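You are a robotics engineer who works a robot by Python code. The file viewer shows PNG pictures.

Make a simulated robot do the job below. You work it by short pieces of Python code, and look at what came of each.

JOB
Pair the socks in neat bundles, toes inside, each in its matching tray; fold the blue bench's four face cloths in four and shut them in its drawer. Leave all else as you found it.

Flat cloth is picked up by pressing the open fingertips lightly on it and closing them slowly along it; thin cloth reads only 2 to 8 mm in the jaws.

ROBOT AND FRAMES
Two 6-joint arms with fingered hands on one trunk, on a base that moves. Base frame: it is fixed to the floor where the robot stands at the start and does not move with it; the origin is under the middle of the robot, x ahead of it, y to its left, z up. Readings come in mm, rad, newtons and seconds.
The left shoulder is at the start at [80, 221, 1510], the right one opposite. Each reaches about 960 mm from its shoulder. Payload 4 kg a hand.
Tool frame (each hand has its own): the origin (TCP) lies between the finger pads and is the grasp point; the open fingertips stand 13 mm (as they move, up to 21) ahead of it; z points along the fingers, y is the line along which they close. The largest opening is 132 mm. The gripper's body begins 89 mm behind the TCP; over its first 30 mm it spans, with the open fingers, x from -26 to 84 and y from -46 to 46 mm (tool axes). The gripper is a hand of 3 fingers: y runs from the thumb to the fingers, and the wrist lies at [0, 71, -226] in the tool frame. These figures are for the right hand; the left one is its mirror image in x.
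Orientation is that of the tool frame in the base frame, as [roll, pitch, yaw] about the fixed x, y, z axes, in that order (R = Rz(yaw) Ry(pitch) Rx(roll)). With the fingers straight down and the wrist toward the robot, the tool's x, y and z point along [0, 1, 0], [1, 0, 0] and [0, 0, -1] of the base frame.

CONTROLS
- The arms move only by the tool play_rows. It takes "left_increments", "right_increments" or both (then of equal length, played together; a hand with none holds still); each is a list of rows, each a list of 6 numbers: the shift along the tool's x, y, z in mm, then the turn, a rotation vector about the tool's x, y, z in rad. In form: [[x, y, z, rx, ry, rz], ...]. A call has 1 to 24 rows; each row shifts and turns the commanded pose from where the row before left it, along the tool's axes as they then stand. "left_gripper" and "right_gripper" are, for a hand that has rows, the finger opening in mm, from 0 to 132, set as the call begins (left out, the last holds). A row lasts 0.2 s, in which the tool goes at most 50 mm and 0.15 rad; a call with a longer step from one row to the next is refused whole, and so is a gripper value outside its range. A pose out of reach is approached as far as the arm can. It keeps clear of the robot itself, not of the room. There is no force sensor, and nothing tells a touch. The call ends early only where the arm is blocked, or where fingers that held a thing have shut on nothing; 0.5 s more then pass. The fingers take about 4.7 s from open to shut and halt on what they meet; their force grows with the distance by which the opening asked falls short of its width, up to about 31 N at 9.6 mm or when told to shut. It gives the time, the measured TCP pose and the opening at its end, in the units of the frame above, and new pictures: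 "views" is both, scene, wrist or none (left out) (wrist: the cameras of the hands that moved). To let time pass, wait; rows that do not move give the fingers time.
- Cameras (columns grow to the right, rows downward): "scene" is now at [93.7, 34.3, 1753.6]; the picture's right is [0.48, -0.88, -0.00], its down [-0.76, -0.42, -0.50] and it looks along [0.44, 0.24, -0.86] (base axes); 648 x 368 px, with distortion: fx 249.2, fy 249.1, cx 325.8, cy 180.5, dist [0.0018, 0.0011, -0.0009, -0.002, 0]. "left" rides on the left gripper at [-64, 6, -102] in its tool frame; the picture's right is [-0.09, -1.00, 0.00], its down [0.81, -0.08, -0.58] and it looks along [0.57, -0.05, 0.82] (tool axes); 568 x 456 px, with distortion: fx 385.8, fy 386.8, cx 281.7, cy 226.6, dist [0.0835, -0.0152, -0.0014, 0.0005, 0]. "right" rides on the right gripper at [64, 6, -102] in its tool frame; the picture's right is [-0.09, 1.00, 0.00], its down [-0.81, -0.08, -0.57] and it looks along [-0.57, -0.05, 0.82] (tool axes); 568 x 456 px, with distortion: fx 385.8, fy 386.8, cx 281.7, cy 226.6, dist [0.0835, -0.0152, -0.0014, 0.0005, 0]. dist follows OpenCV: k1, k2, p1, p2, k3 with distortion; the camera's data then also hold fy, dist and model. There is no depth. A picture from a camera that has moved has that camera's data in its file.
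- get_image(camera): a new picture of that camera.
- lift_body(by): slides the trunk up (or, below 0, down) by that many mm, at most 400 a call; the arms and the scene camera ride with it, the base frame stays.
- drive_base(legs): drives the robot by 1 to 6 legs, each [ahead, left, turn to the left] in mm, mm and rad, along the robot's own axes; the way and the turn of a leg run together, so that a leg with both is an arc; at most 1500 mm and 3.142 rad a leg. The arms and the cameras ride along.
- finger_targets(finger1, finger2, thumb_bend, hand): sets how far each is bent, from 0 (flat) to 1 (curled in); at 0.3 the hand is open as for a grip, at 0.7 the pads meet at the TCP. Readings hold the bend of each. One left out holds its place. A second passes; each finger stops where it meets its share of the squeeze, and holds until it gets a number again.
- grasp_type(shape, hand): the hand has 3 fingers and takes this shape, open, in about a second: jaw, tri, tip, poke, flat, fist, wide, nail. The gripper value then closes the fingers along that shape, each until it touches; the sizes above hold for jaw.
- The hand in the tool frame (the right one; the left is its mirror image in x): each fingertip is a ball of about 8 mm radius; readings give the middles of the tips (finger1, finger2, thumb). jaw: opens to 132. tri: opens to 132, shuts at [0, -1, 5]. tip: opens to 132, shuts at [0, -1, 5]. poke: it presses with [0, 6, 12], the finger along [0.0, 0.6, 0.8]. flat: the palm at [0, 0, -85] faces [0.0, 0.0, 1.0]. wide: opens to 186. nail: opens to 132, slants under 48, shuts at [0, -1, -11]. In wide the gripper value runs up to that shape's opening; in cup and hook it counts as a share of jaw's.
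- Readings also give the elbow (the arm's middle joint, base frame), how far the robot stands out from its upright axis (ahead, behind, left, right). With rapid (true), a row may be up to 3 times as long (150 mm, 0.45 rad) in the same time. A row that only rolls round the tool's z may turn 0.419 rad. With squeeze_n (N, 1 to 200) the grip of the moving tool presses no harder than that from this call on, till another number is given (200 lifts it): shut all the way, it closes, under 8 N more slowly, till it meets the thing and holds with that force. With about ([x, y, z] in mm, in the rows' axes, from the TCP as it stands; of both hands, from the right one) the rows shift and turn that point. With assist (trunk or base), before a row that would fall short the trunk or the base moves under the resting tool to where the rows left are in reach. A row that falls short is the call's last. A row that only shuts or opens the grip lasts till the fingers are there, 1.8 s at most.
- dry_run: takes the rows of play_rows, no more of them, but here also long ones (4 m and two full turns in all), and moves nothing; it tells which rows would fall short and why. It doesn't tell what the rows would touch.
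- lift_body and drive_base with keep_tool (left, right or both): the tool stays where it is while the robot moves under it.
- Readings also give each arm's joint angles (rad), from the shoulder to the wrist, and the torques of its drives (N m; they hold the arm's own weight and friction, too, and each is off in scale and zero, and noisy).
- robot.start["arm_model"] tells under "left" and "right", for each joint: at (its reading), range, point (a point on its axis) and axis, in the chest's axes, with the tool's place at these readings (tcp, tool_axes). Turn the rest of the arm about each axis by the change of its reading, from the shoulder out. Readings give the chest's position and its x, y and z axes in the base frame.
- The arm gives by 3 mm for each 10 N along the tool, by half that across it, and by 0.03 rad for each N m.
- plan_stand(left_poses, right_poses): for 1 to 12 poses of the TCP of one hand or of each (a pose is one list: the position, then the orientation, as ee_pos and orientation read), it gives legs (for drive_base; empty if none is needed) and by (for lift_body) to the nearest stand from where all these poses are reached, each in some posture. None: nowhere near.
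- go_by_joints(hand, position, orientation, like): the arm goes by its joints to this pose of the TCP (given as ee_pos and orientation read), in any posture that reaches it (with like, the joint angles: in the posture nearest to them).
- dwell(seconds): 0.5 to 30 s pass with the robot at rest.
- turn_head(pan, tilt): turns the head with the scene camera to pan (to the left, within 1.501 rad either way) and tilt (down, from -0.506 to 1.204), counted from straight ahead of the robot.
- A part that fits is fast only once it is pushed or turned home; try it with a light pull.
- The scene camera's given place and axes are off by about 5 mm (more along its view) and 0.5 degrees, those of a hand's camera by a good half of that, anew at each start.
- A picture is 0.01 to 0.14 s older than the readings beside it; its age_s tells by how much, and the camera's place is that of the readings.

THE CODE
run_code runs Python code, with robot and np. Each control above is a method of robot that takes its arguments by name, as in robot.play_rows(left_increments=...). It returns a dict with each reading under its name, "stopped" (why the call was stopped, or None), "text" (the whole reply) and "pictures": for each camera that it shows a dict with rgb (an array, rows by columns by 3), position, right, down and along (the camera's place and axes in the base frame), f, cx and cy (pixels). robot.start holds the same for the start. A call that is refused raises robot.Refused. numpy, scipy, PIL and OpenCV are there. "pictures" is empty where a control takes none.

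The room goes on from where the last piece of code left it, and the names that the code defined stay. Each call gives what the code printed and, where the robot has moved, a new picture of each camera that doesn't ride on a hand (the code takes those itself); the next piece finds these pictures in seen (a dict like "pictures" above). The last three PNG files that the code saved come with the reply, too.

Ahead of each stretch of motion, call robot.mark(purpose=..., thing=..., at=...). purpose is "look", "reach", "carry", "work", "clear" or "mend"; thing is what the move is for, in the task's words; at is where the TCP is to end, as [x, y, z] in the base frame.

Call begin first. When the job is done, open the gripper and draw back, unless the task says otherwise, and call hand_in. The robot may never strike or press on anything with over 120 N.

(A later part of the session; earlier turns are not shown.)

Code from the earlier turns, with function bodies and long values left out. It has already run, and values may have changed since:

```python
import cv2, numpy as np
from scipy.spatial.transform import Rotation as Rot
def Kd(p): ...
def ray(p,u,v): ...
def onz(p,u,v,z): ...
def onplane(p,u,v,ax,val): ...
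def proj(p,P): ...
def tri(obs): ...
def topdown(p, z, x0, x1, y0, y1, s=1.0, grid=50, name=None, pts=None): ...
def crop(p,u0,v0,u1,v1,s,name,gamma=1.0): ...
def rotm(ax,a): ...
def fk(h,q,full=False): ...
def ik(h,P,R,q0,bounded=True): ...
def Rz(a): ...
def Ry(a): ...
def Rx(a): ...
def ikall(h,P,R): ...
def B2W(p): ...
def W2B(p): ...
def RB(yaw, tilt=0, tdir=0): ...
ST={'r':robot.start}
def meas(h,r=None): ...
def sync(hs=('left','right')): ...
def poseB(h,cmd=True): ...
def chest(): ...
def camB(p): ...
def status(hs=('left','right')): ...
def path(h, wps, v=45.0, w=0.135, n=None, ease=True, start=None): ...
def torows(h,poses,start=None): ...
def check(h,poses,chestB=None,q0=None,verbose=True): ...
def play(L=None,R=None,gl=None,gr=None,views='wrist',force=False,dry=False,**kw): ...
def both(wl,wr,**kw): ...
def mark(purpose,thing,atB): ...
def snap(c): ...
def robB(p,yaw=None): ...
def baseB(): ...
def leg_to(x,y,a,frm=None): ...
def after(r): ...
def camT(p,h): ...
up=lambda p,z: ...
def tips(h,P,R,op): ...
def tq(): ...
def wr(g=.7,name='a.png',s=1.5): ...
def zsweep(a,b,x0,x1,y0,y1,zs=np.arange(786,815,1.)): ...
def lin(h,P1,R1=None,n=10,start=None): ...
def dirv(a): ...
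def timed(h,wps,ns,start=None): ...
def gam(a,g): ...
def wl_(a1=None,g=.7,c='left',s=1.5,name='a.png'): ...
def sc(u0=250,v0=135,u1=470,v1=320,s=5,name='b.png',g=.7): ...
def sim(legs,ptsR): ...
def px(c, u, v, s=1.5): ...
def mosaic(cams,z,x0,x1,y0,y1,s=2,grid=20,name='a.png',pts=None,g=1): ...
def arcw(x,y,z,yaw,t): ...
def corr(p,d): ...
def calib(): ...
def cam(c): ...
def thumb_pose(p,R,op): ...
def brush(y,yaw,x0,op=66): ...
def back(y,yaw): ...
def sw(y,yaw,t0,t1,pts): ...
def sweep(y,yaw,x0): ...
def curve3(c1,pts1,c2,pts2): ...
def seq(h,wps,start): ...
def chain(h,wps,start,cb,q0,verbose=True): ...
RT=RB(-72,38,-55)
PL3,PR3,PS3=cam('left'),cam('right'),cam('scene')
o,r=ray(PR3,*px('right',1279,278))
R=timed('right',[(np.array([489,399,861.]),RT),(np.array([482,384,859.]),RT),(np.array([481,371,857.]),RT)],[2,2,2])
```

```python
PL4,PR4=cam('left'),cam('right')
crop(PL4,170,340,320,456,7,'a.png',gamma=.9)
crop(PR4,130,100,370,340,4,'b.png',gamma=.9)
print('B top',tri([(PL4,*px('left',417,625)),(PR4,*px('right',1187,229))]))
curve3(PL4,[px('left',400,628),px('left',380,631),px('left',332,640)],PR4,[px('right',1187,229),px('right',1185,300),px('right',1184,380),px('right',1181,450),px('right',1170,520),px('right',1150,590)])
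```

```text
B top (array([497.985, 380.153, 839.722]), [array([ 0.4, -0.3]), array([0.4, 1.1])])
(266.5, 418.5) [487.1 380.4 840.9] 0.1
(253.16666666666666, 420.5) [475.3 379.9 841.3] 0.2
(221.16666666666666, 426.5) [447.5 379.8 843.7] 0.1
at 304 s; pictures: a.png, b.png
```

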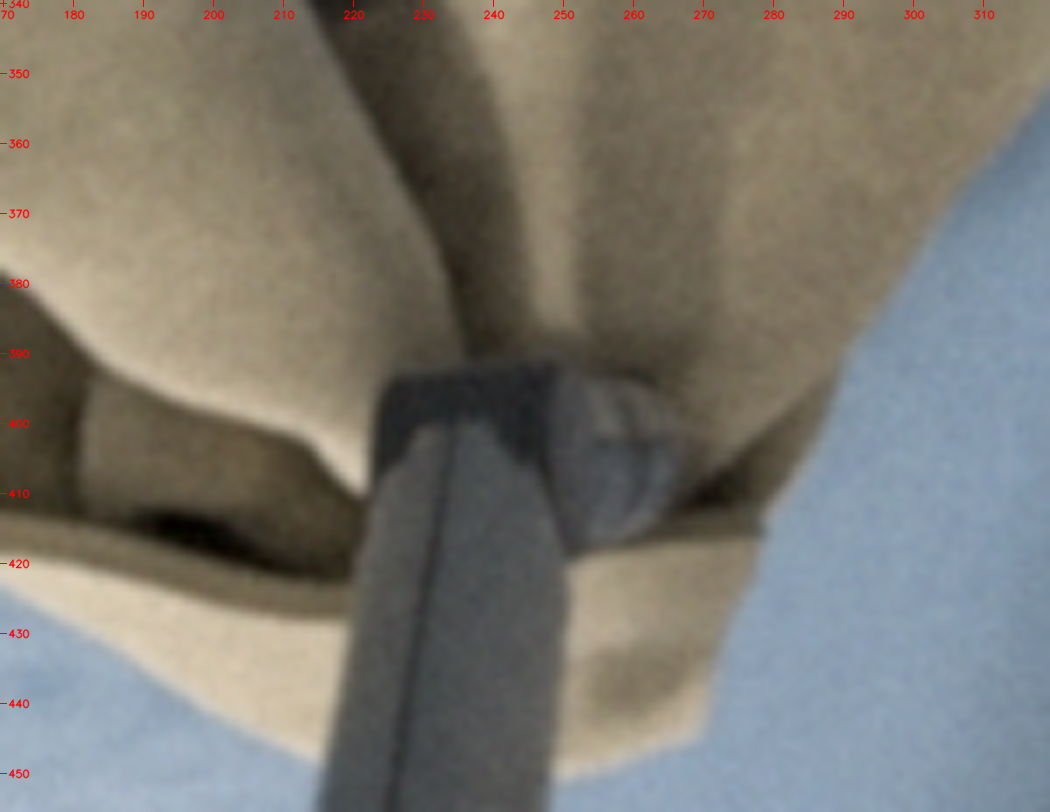

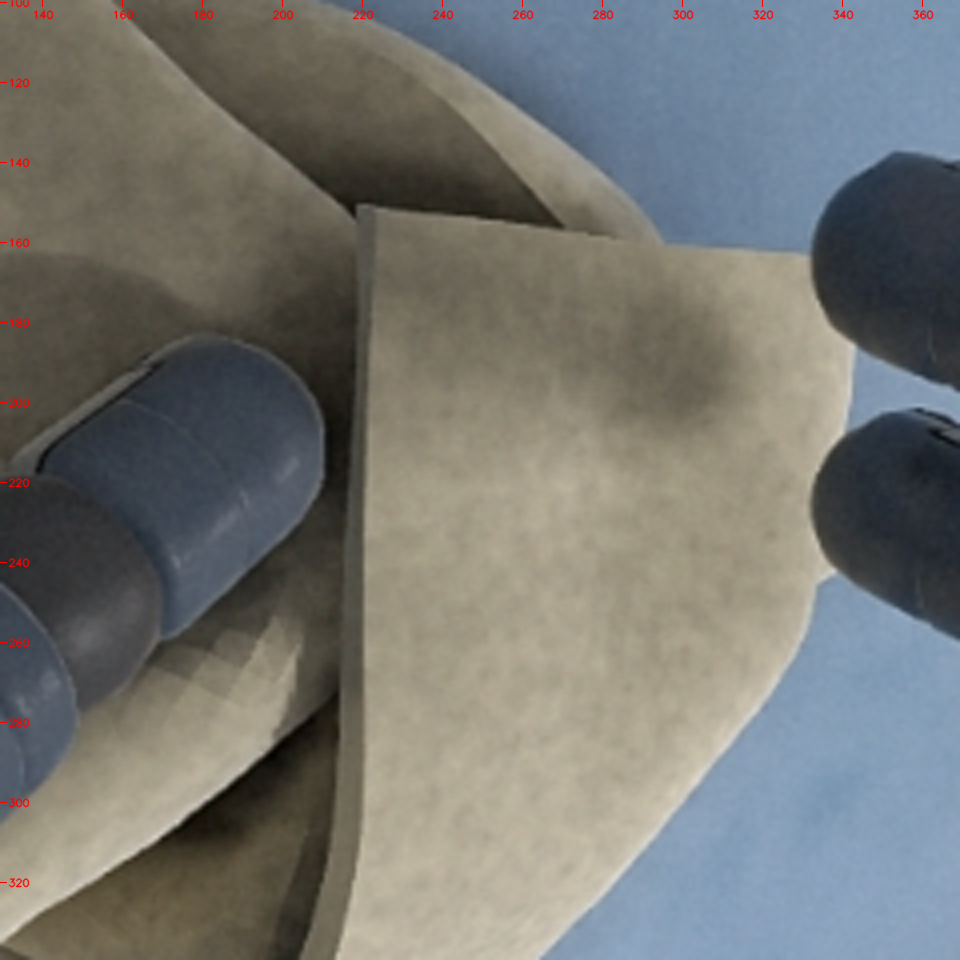

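```python
curve3(PL4,[(277,420),(274,430),(271,440),(270,445)],PR4,[(222,152),(260,156),(300,161),(332,163),(343,175)])
curve3(PL4,[(260,448),(250,450)],PR4,[(343,175),(343,190),(340,215),(334,245),(325,265),(305,290),(280,322)])
print([np.round(t) for t in tips('right',poseB('right',False)[0],RT,40)])
```

```text
(277, 420) [498.2 372.7 839.1] 0.1
(274, 430) [497.6 357.6 840.1] 0.1
(271, 440) [497.2 340.9 840.7] 0.1
(270, 445) [497.1 333.9 841.8] 0.0
(260, 448) [489.1 323.8 838.9] 0.2
(250, 450) [479.4 323.4 839.5] 0.1
[array([500., 352., 872.]), array([478., 344., 868.]), array([478., 393., 837.])]
at 304 s; pictures: none, as the robot has not moved
```

```python
off=np.array([1.1,1.4,.7])
w1=thumb_pose(np.array([479,397,836])-off,RT,34); w2=thumb_pose(np.array([481,396,820])-off,RT,32)
mark('mend','beige face cloth',w2[0])
play(R=timed('right',[w1,w2],[1,3]),gr=32); snap('left'); wr(.85,'a.png')
print([np.round(t) for t in tips('right',poseB('right',False)[0],RT,32)])
```

```text
right B [484.1 378.8 838.4] meas-cmd [0.8 1.8 1.2] rot err [-0.    -0.002 -0.001] open 31.3 q [-0.23  0.5   0.    0.77  0.09 -1.09  1.38]
t 305.6 stopped None chestB [-174.  539. 1509.] head -0.002
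[array([502., 362., 851.]), array([480., 353., 846.]), array([481., 396., 821.])]
at 306 s; pictures: scene, a.png
```

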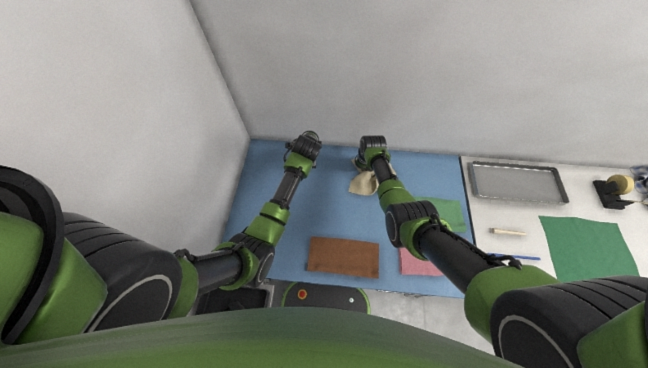

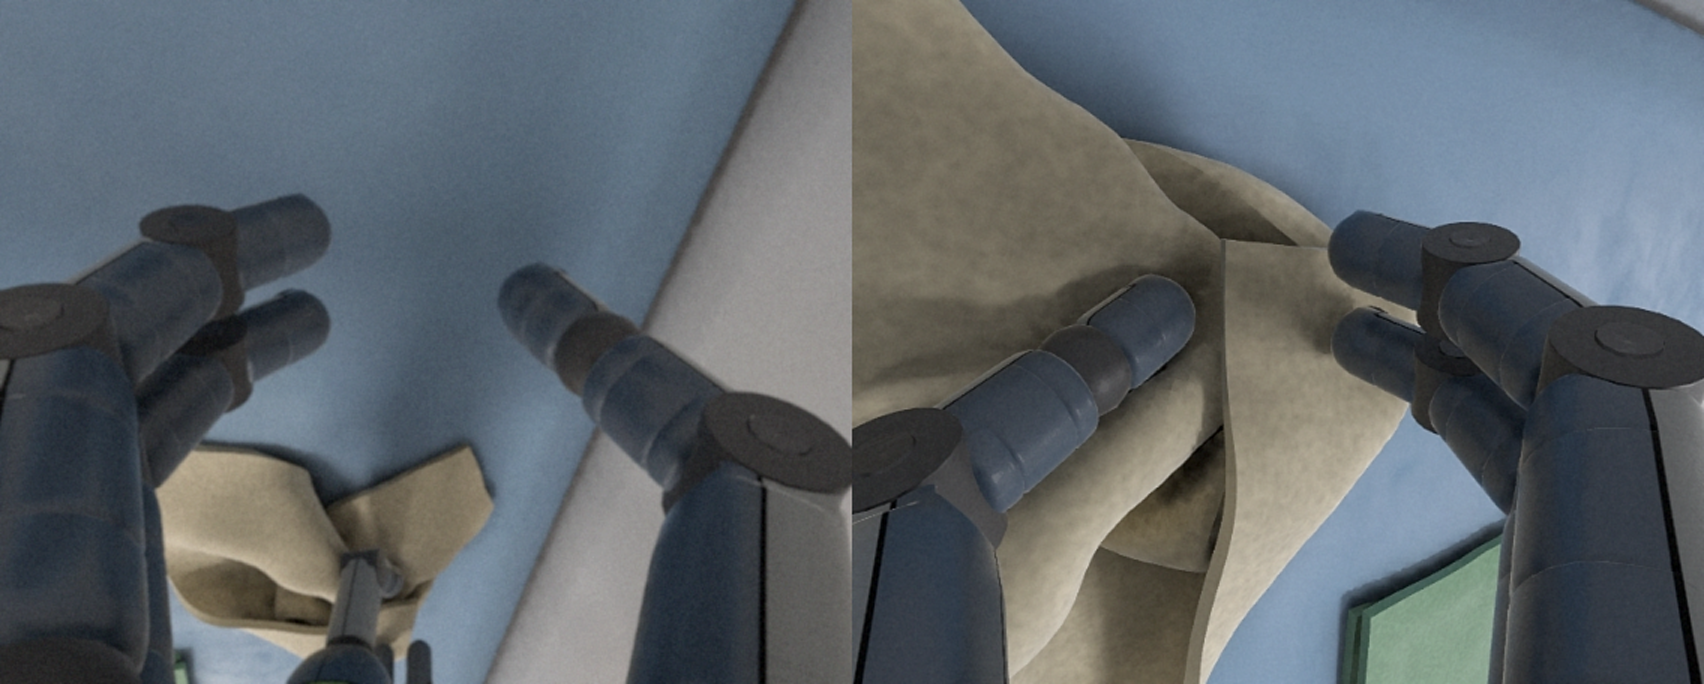

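```python
PL5,PR5=cam('left'),cam('right')
crop(PL5,170,340,320,456,7,'a.png',gamma=.9)
crop(PR5,130,100,370,340,4,'b.png',gamma=.9)
print('B top',tri([(PL5,*px('left',420,601)),(PR5,*px('right',1226,240))]))
curve3(PL5,[px('left',405,606),px('left',385,612),px('left',332,626),px('left',300,626)],PR5,[px('right',1226,240),px('right',1225,300),px('right',1226,380),px('right',1233,450),px('right',1235,510),px('right',1222,570),px('right',1205,630)])
```

```text
B top (array([500.159, 381.431, 826.995]), [array([-1.1,  0.7]), array([-1.6, -3.3])])
(269.8333333333333, 403.8333333333333) [491.5 381.1 828.6] 0.3
(256.5, 407.8333333333333) [479.  381.3 831.3] 0.4
(221.16666666666666, 417.1666666666667) [447.6 378.  835. ] 0.1
(199.83333333333334, 417.1666666666667) [429.6 375.  831.6] 0.3
at 306 s; pictures: a.png, b.png
```

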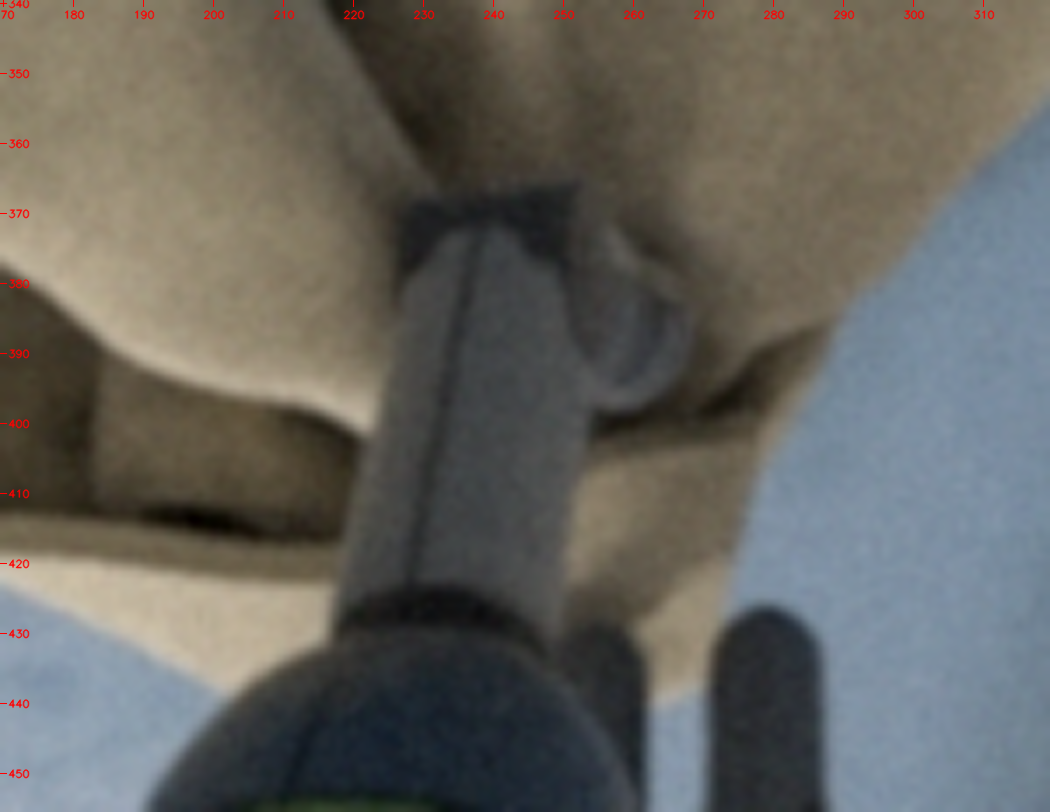

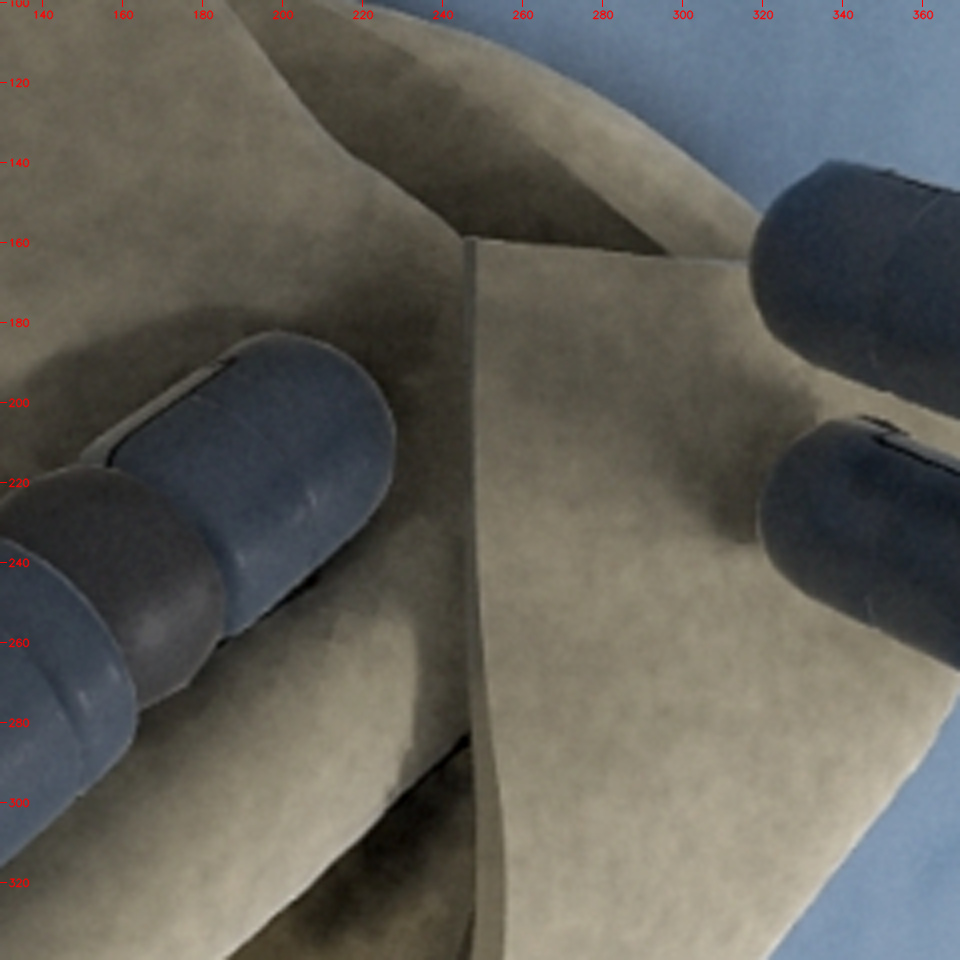

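```python
def rx(a): return Rot.from_rotvec([np.radians(a),0,0]).as_matrix()
off=np.array([.8,1.8,1.2])
R1=RT@rx(-6)
w1=thumb_pose(np.array([481,395,819])-off,R1,25)
print([np.round(t+off) for t in tips('right',w1[0],R1,25)])
mark('reach','beige face cloth',w1[0])
play(R=timed('right',[w1],[2]),gr=25); snap('left'); wr(.85,'a.png')
PL6,PR6=cam('left'),cam('right'); crop(PR6,130,100,370,340,4,'b.png',gamma=.9); crop(PL6,170,340,320,456,7,'c.png',gamma=.9)
```

```text
[array([499., 368., 848.]), array([477., 360., 844.]), array([481., 395., 819.])]
right B [483.2 381.3 835.8] meas-cmd [1.1 1.4 0.8] rot err [0.    0.002 0.002] open 14.3 q [-0.28  0.52  0.    0.7  -0.04 -1.03  1.49]
t 306.7 stopped None chestB [-174.  539. 1509.] head -0.002
at 307 s; pictures: scene, a.png, b.png, c.png
```

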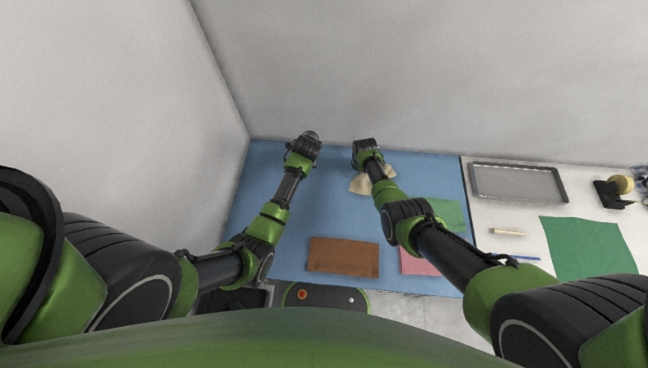

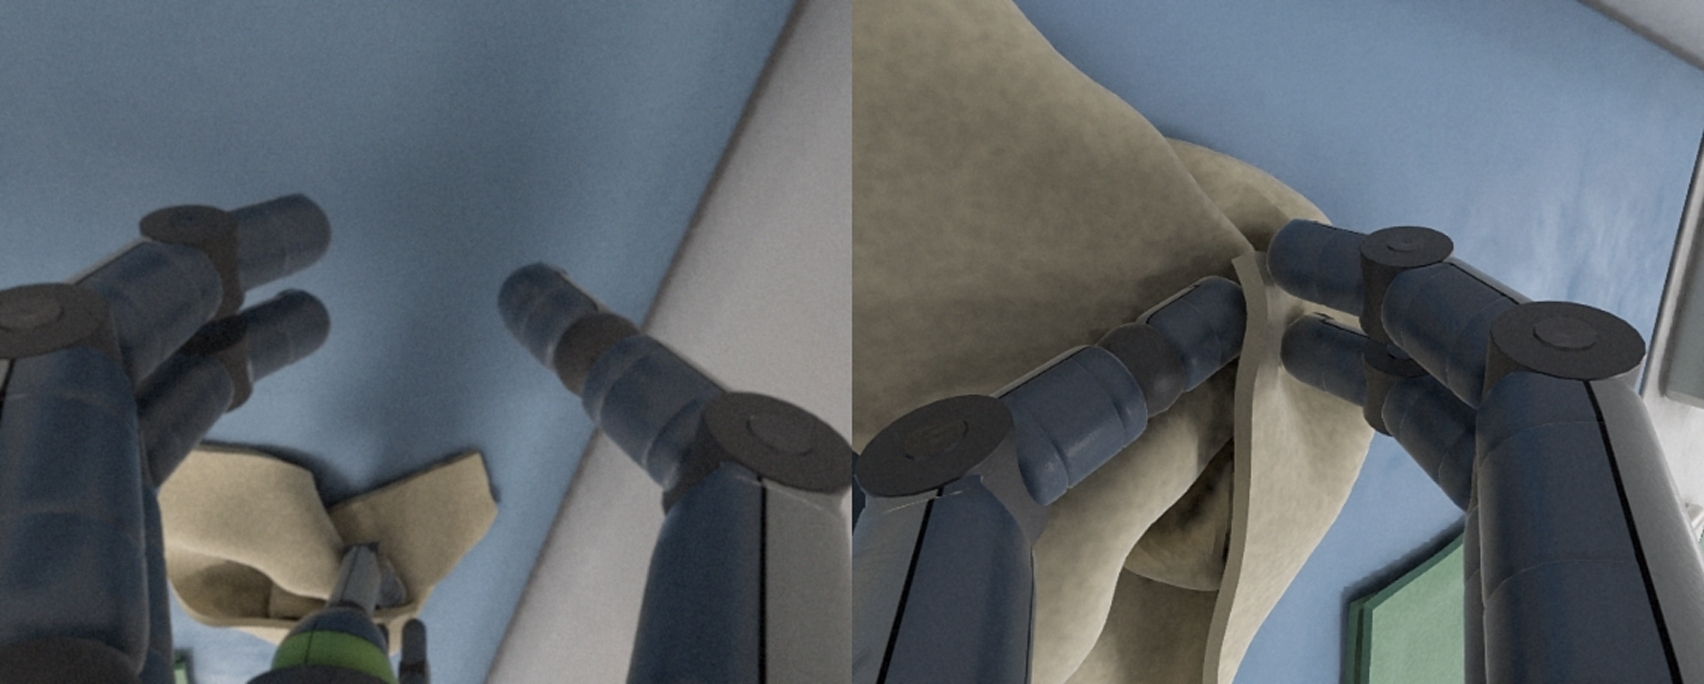

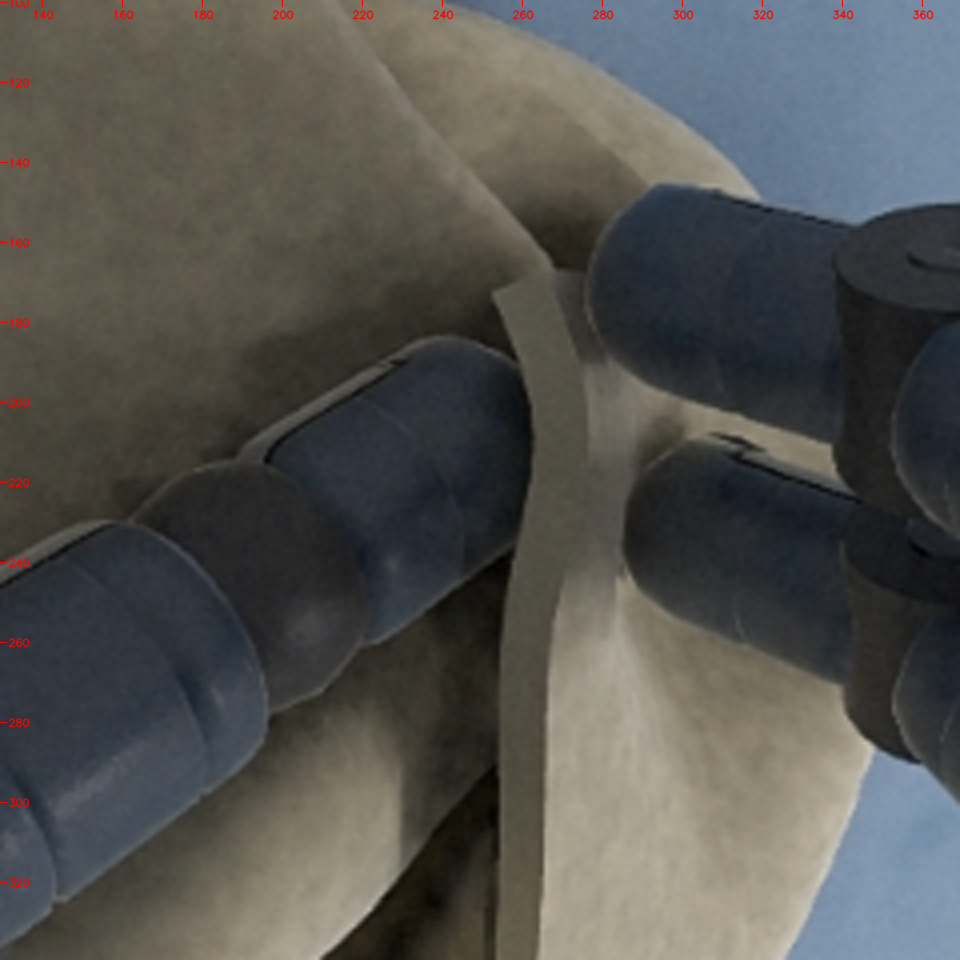

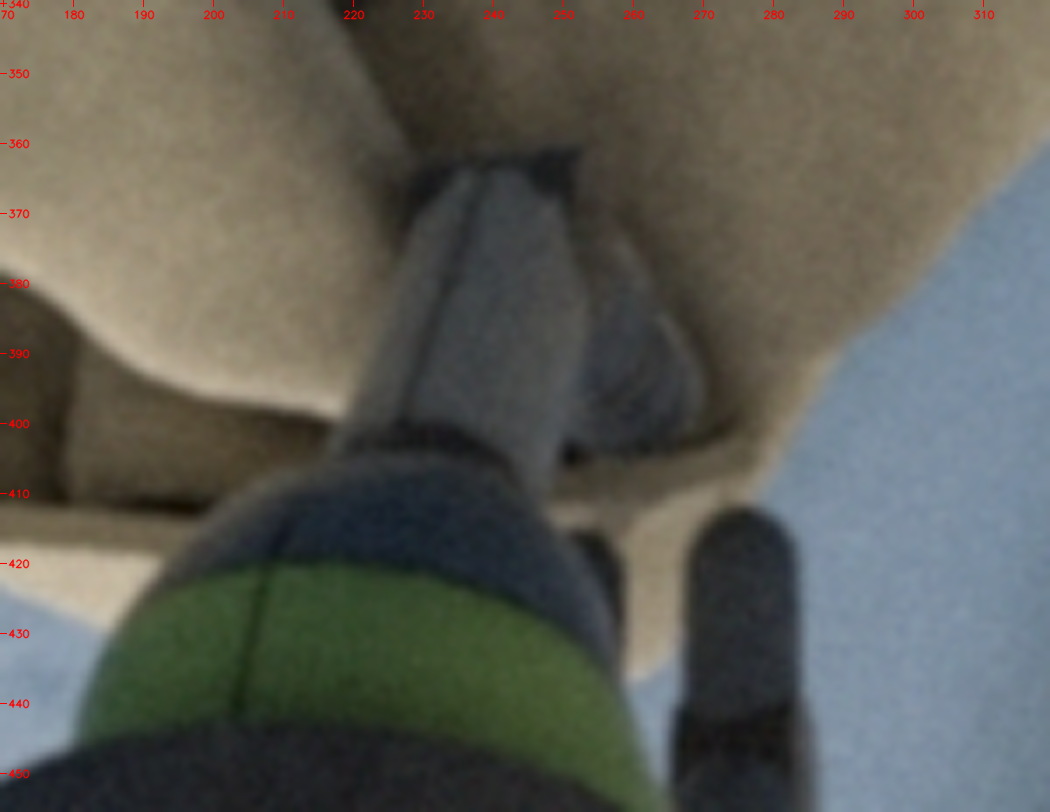

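```python
P,Rr=poseB('right')
play(R=[(P,Rr)]*4,gr=0); snap('left')
PL6,PR6=cam('left'),cam('right'); crop(PR6,130,100,370,340,4,'b.png',gamma=.9)
Pm,Rm=poseB('right',False)
for z in (-10,-5,0,5,10): print(z,[np.round(proj(PR6,Pm+Rm@[x,0,z])[0]) for x in (-12,0,12)])
print(ST['r']['text'][:1500])
```

```text
right B [483.1 381.2 836. ] meas-cmd [1.  1.3 1. ] rot err [-0.001 -0.     0.002] open 8.5 q [-0.28  0.52  0.    0.7  -0.04 -1.03  1.49]
t 308.2 stopped None chestB [-174.  539. 1509.] head -0.002
-10 [array([272., 264.]), array([267., 233.]), array([263., 197.])]
-5 [array([272., 254.]), array([268., 223.]), array([263., 188.])]
0 [array([272., 244.]), array([268., 214.]), array([264., 180.])]
5 [array([272., 235.]), array([269., 205.]), array([264., 172.])]
10 [array([273., 227.]), array([269., 197.]), array([265., 164.])]
time_s: 308.2
left_ee_pos: [1153.9, 655.6, 914.4]
left_orientation: [-2.972, -0.015, -1.643]
left_opening: 37.4
left_shape: jaw
left_bend: [0.59, 0.59, 0.58]
left_fingertips: [[-12.0, 25.7, 4.5], [11.6, 26.4, 4.2], [0.6, -28.1, 3.9]]
left_joint angles: [-0.253, 0.164, 0.0, 1.463, -0.335, -0.808, -2.677]
left_joint torques: [0.62, 13.7, -1.22, 6.81, -0.15, 0.57, -0.07]
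left_elbow: [727.0, 801.0, 1146.0]
right_ee_pos: [1156.1, 381.4, 836.0]
right_orientation: [2.394, -0.181, 0.232]
right_opening: 8.5
right_shape: jaw
right_bend: [0.72, 0.71, 0.69]
right_fingertips: [[12.0, 6.0, 1.8], [-12.0, 7.6, 3.2], [0.1, -5.6, -0.1]]
right_joint angles: [-0.279, 0.517, 0.0, 0.698, -0.038, -1.03, 1.492]
right_joint torques: [0.23, 17.01, 0.14, 7.09, -0.31, 0.24, 0.2]
right_elbow: [788.0, 432.0, 1202.0]
right joints allow a turn about the tool's z of: [1.047, -0.349]
trunk travel left (down, up): [-762.0, 78.0]
robot x, y, heading: [527.3, 634.7, -0.147]
stands out: [700.0, 290.0, 310.0, 310.0]
chest position: [528.9, 632.6, 1509.2]
chest axes: [[0.9891, -0.1475, -0.0027], [0.1475, 0.9891, -0.0001], [0.0027, -0.0003, 1.0]]
head pan, tilt: [0.101, 1.1]
at 308 s; pictures: scene, b.png
```

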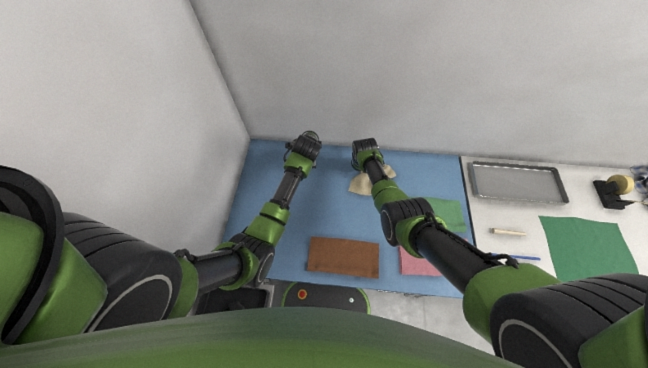

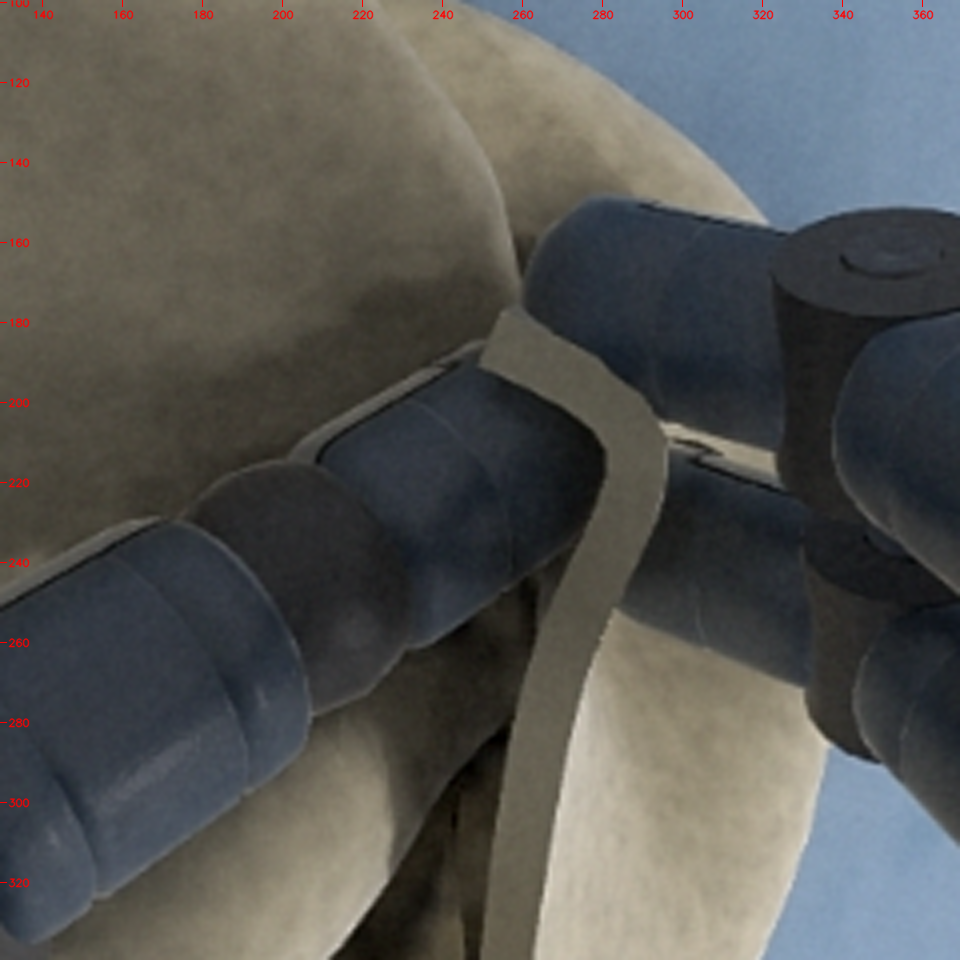

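```python
mark('work','beige face cloth',[455,300,895])
R=path('right',[(np.array([482,372,868.]),RB(-85,28,-50)),arcw(455,300,895,-148,14)],v=25)
n=len(R); L=timed('left',[arcw(425,625,915,-177,9),arcw(355,505,900,-179,3)],[n//2,n-n//2])
play(L,R,dry=True)
play(L,R); wr(.85,'a.png'); sc(300,110,420,220,9,g=.9)
```

```text
check left n 13 err 0.0 margin 0.32 (j6) jump 0.06 qend [-0.6   0.18  0.    1.42 -0.49 -1.01 -2.39]
 check right n 13 err 0.0 margin 0.74 (j3) jump 0.13 qend [ 0.12  0.17  0.    1.37  0.62 -0.82  2.15]
left B [356.4 506.4 899.7] meas-cmd [ 1.4  1.4 -0.3] rot err [-0.003  0.004  0.001] open 37.4 q [-0.6   0.18  0.    1.43 -0.48 -1.02 -2.39]
right B [455.7 302.1 895.7] meas-cmd [0.7 2.1 0.7] rot err [-0.001  0.003  0.002] open 7.8 q [ 0.12  0.17  0.    1.38  0.61 -0.82  2.16]
t 312.3 stopped None chestB [-174.  538. 1509.] head -0.002
at 312 s; pictures: scene, a.png, b.png
```

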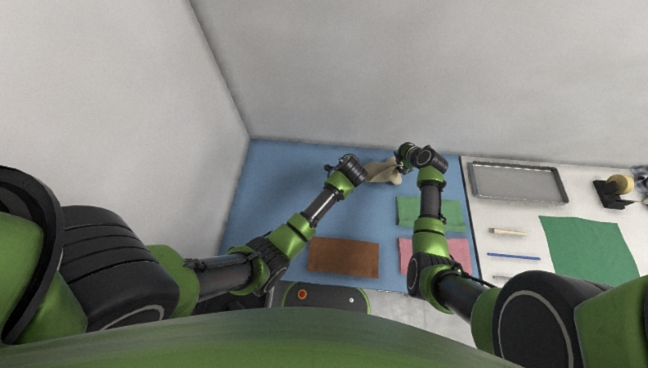

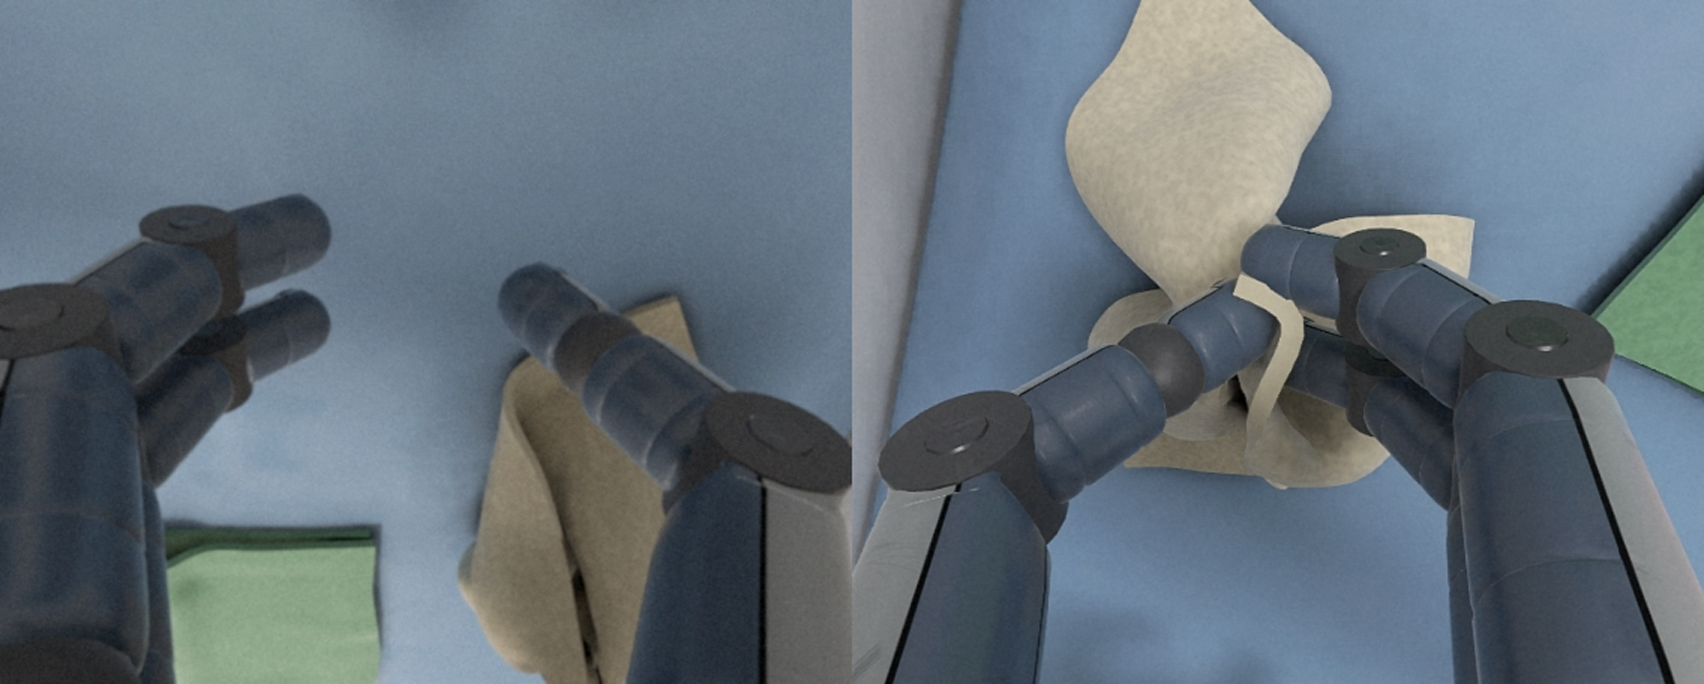

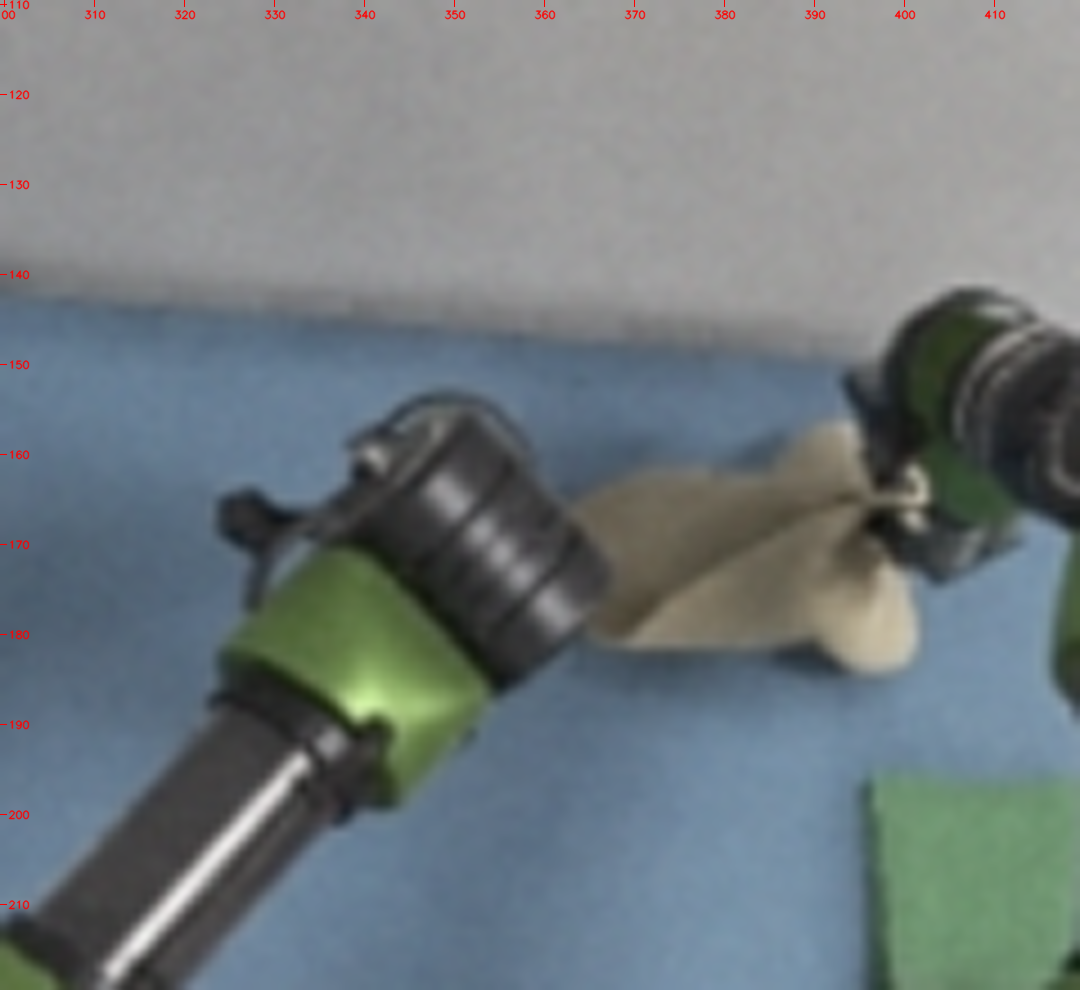

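```python
PL7,PR7,PS7=cam('left'),cam('right'),cam('scene')
for nm,c,p in [('L',PL7,px('left',676,297)),('L',PL7,px('left',630,313)),('L',PL7,px('left',697,355)),('L',PL7,px('left',505,385)),('L',PL7,px('left',460,575)),('R',PR7,px('right',1125,466)),('R',PR7,px('right',1474,220)),('R',PR7,px('right',1285,487)),('R',PR7,px('right',1190,0))]:
    print(nm,np.round(p),np.round(onz(c,*p,803)))
crop(PL7,280,170,540,456,4,'a.png',gamma=.8); crop(PR7,120,0,450,350,3.3,'b.png',gamma=1)
mosaic([PL7,PR7,PS7],803,330,580,200,560,s=1.6,grid=50,name='c.png')
```

```text
L [450. 198.] [472. 459. 803.]
L [420. 208.] [456. 450. 803.]
L [464. 236.] [493. 430. 803.]
L [336. 256.] [411. 407. 803.]
L [306. 383.] [412. 260. 803.]
R [182. 310.] [474. 461. 803.]
R [414. 146.] [410. 281. 803.]
R [288. 324.] [405. 423. 803.]
R [225.  -0.] [521. 270. 803.]
at 312 s; pictures: a.png, b.png, c.png
```

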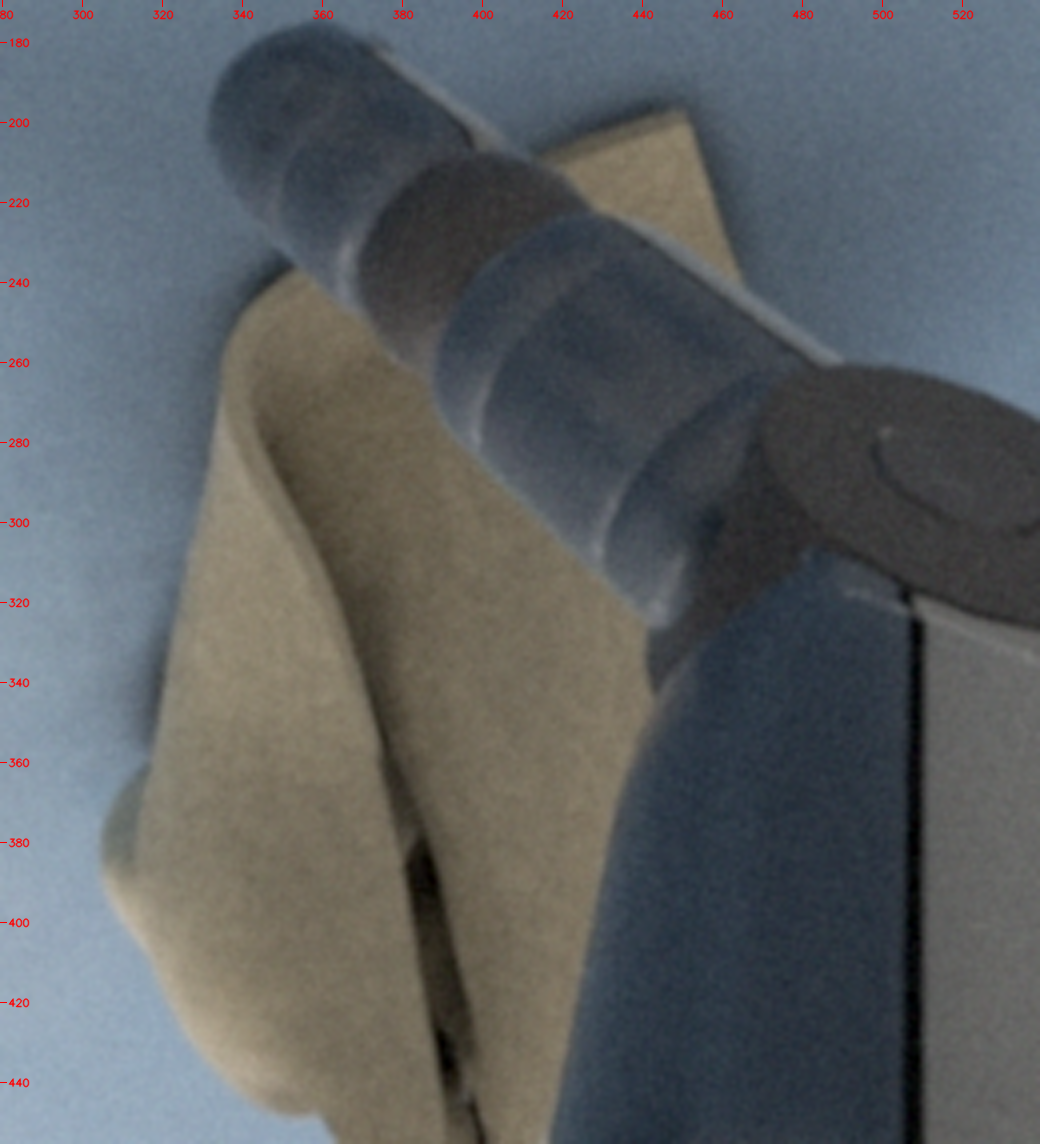

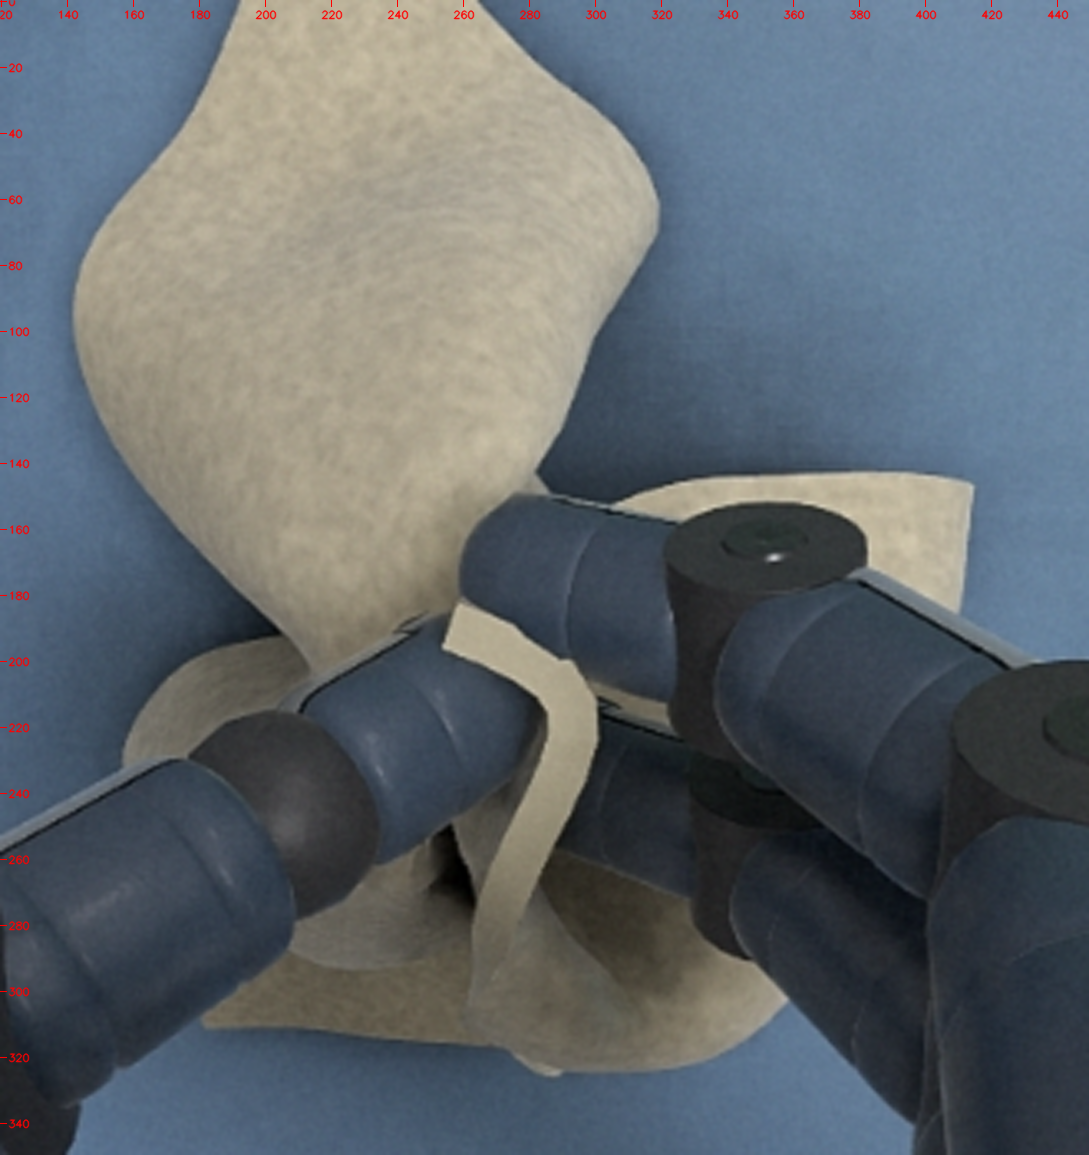

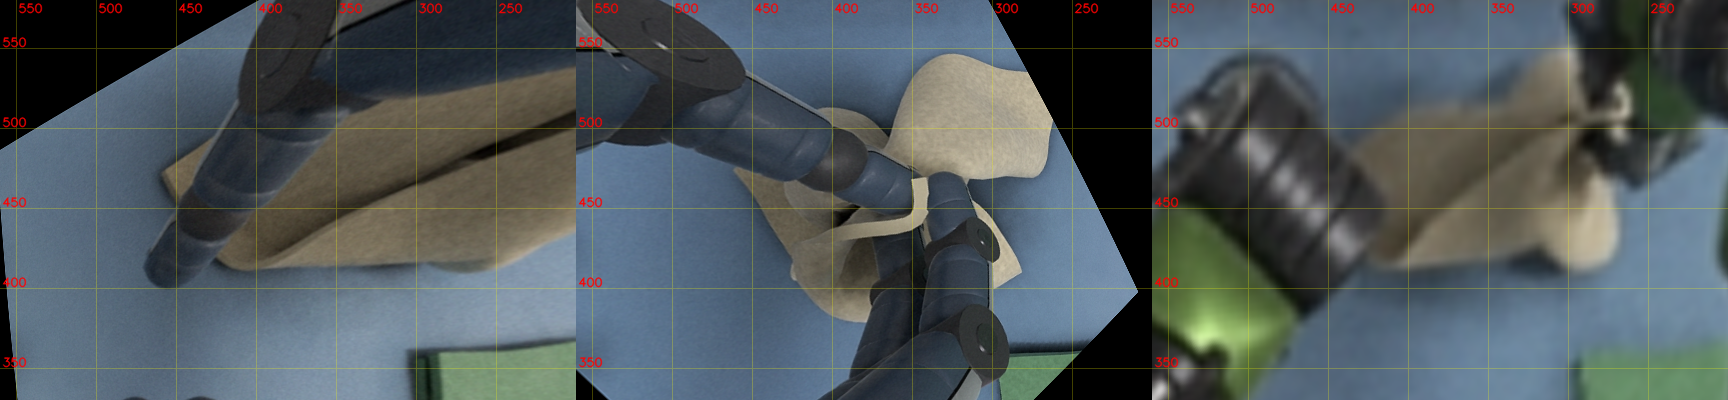

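```python
for yw in (-195,-200,-205,-210):
    check('left',path('left',[arcw(466,455,860,yw,3),arcw(466,433,813,yw,0)]))
mark('reach','beige face cloth',[466,433,813])
L=path('left',[arcw(464,462,865,-200,2)])
play(L,gl=28); PL8=cam('left'); wl_(None,.8,'left',2)
```

```text
check left n 6 err 22.9 margin 0.18 (j3) jump 0.42 qend [-0.55  0.77  0.    0.21 -0.62 -0.3  -2.32]
 check left n 6 err 22.0 margin 0.18 (j3) jump 0.44 qend [-0.54  0.77  0.    0.21 -0.46 -0.27 -2.54]
 check left n 6 err 21.5 margin 0.04 (j6) jump 0.48 qend [-0.53  0.77  0.    0.21 -0.25 -0.24 -2.82]
 check left n 7 err 21.9 margin 0.00 (j6) jump 0.50 qend [-0.53  0.78  0.    0.19 -0.13 -0.22 -3.  ]
left B [465.4 463.8 864. ] meas-cmd [ 1.4  1.8 -1. ] rot err [0.    0.006 0.006] open 28.9 q [-0.51  0.58  0.    0.72 -0.21 -0.6  -2.85]
t 313.9 stopped None chestB [-174.  538. 1509.] head -0.002
at 314 s; pictures: scene, a.png
```

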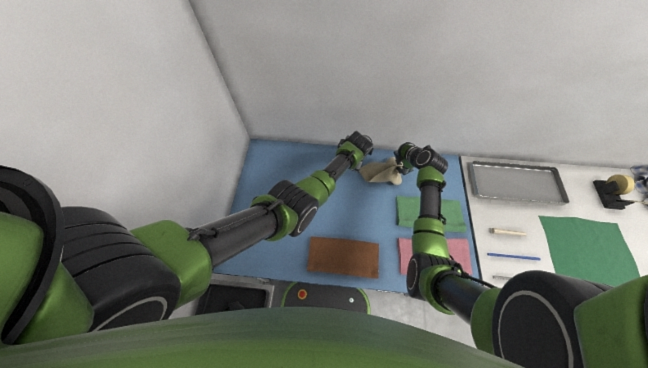

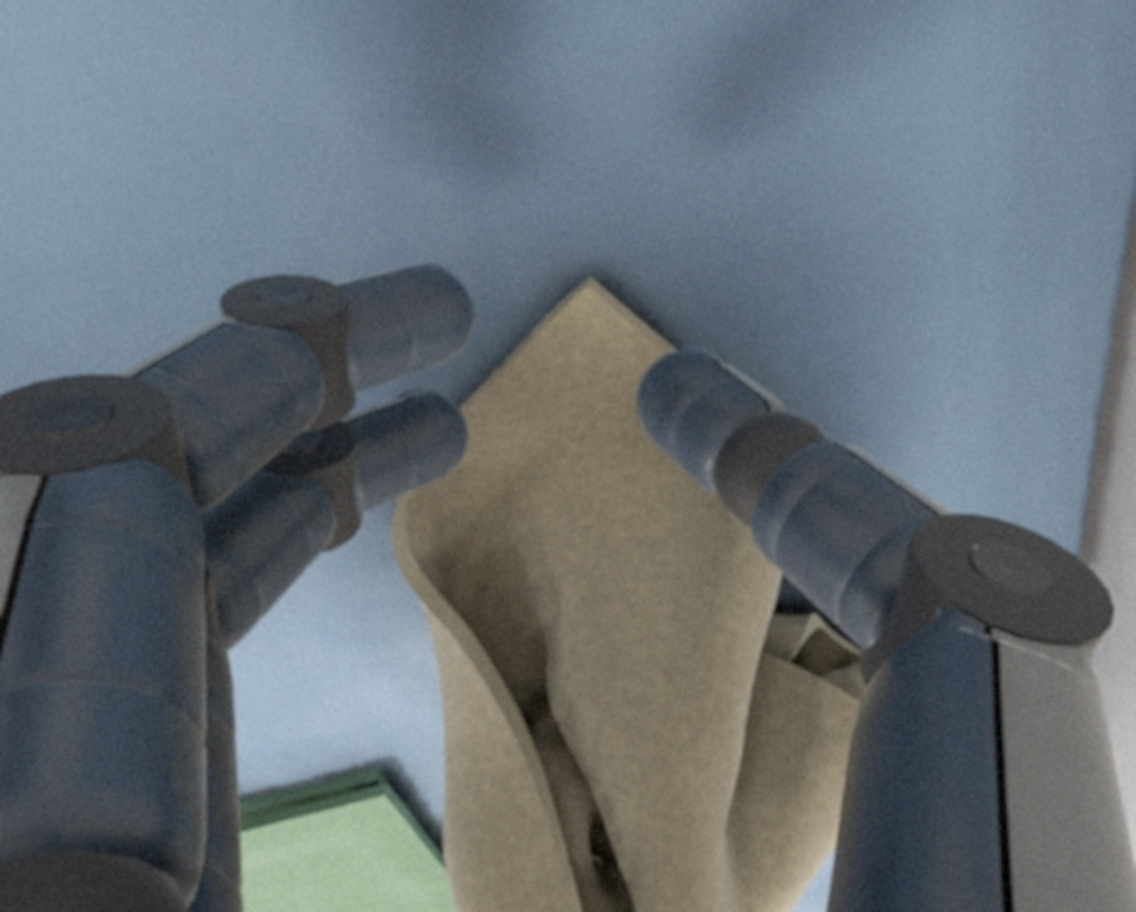

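```python
for p in [(590,280),(530,338),(465,405),(680,350),(560,480),(600,440)]:
    print(p,np.round(onz(PL8,(p[0]+.5)/2-.5,(p[1]+.5)/2-.5,803),1))
mark('reach','beige face cloth',[466,433,813])
r=robot.lift_body(by=-60,keep_tool='both'); after(r)
for yw in (-200,-205):
    check('left',path('left',[arcw(466,440,835,yw,0),arcw(466,433,813,yw,0)]))
```

```text
(590, 280) [473.8 458.7 803. ]
(530, 338) [456.8 448.5 803. ]
(465, 405) [436.1 435.2 803. ]
(680, 350) [490.4 435.9 803. ]
(560, 480) [452.9 406.3 803. ]
(600, 440) [466.1 415.9 803. ]
base [-175.713  540.988   -0.002]
left B [465.5 463.7 864.7] meas-cmd [0. 0. 0.] rot err [0. 0. 0.] open 28.9 q [-0.51  0.51  0.    1.02 -0.16 -0.82 -2.92]
right B [455.6 301.6 896.1] meas-cmd [0. 0. 0.] rot err [0. 0. 0.] open 7.8 q [ 0.12  0.16  0.    1.57  0.53 -0.97  2.29]
t 315.4 stopped None chestB [-174.  538. 1449.] head -0.002
 check left n 2 err 0.0 margin 0.14 (j6) jump 0.25 qend [-0.54  0.69  0.    0.56 -0.23 -0.57 -2.79]
 check left n 2 err 0.0 margin 0.02 (j6) jump 0.24 qend [-0.53  0.68  0.    0.57 -0.12 -0.56 -2.97]
at 315 s; pictures: scene
```

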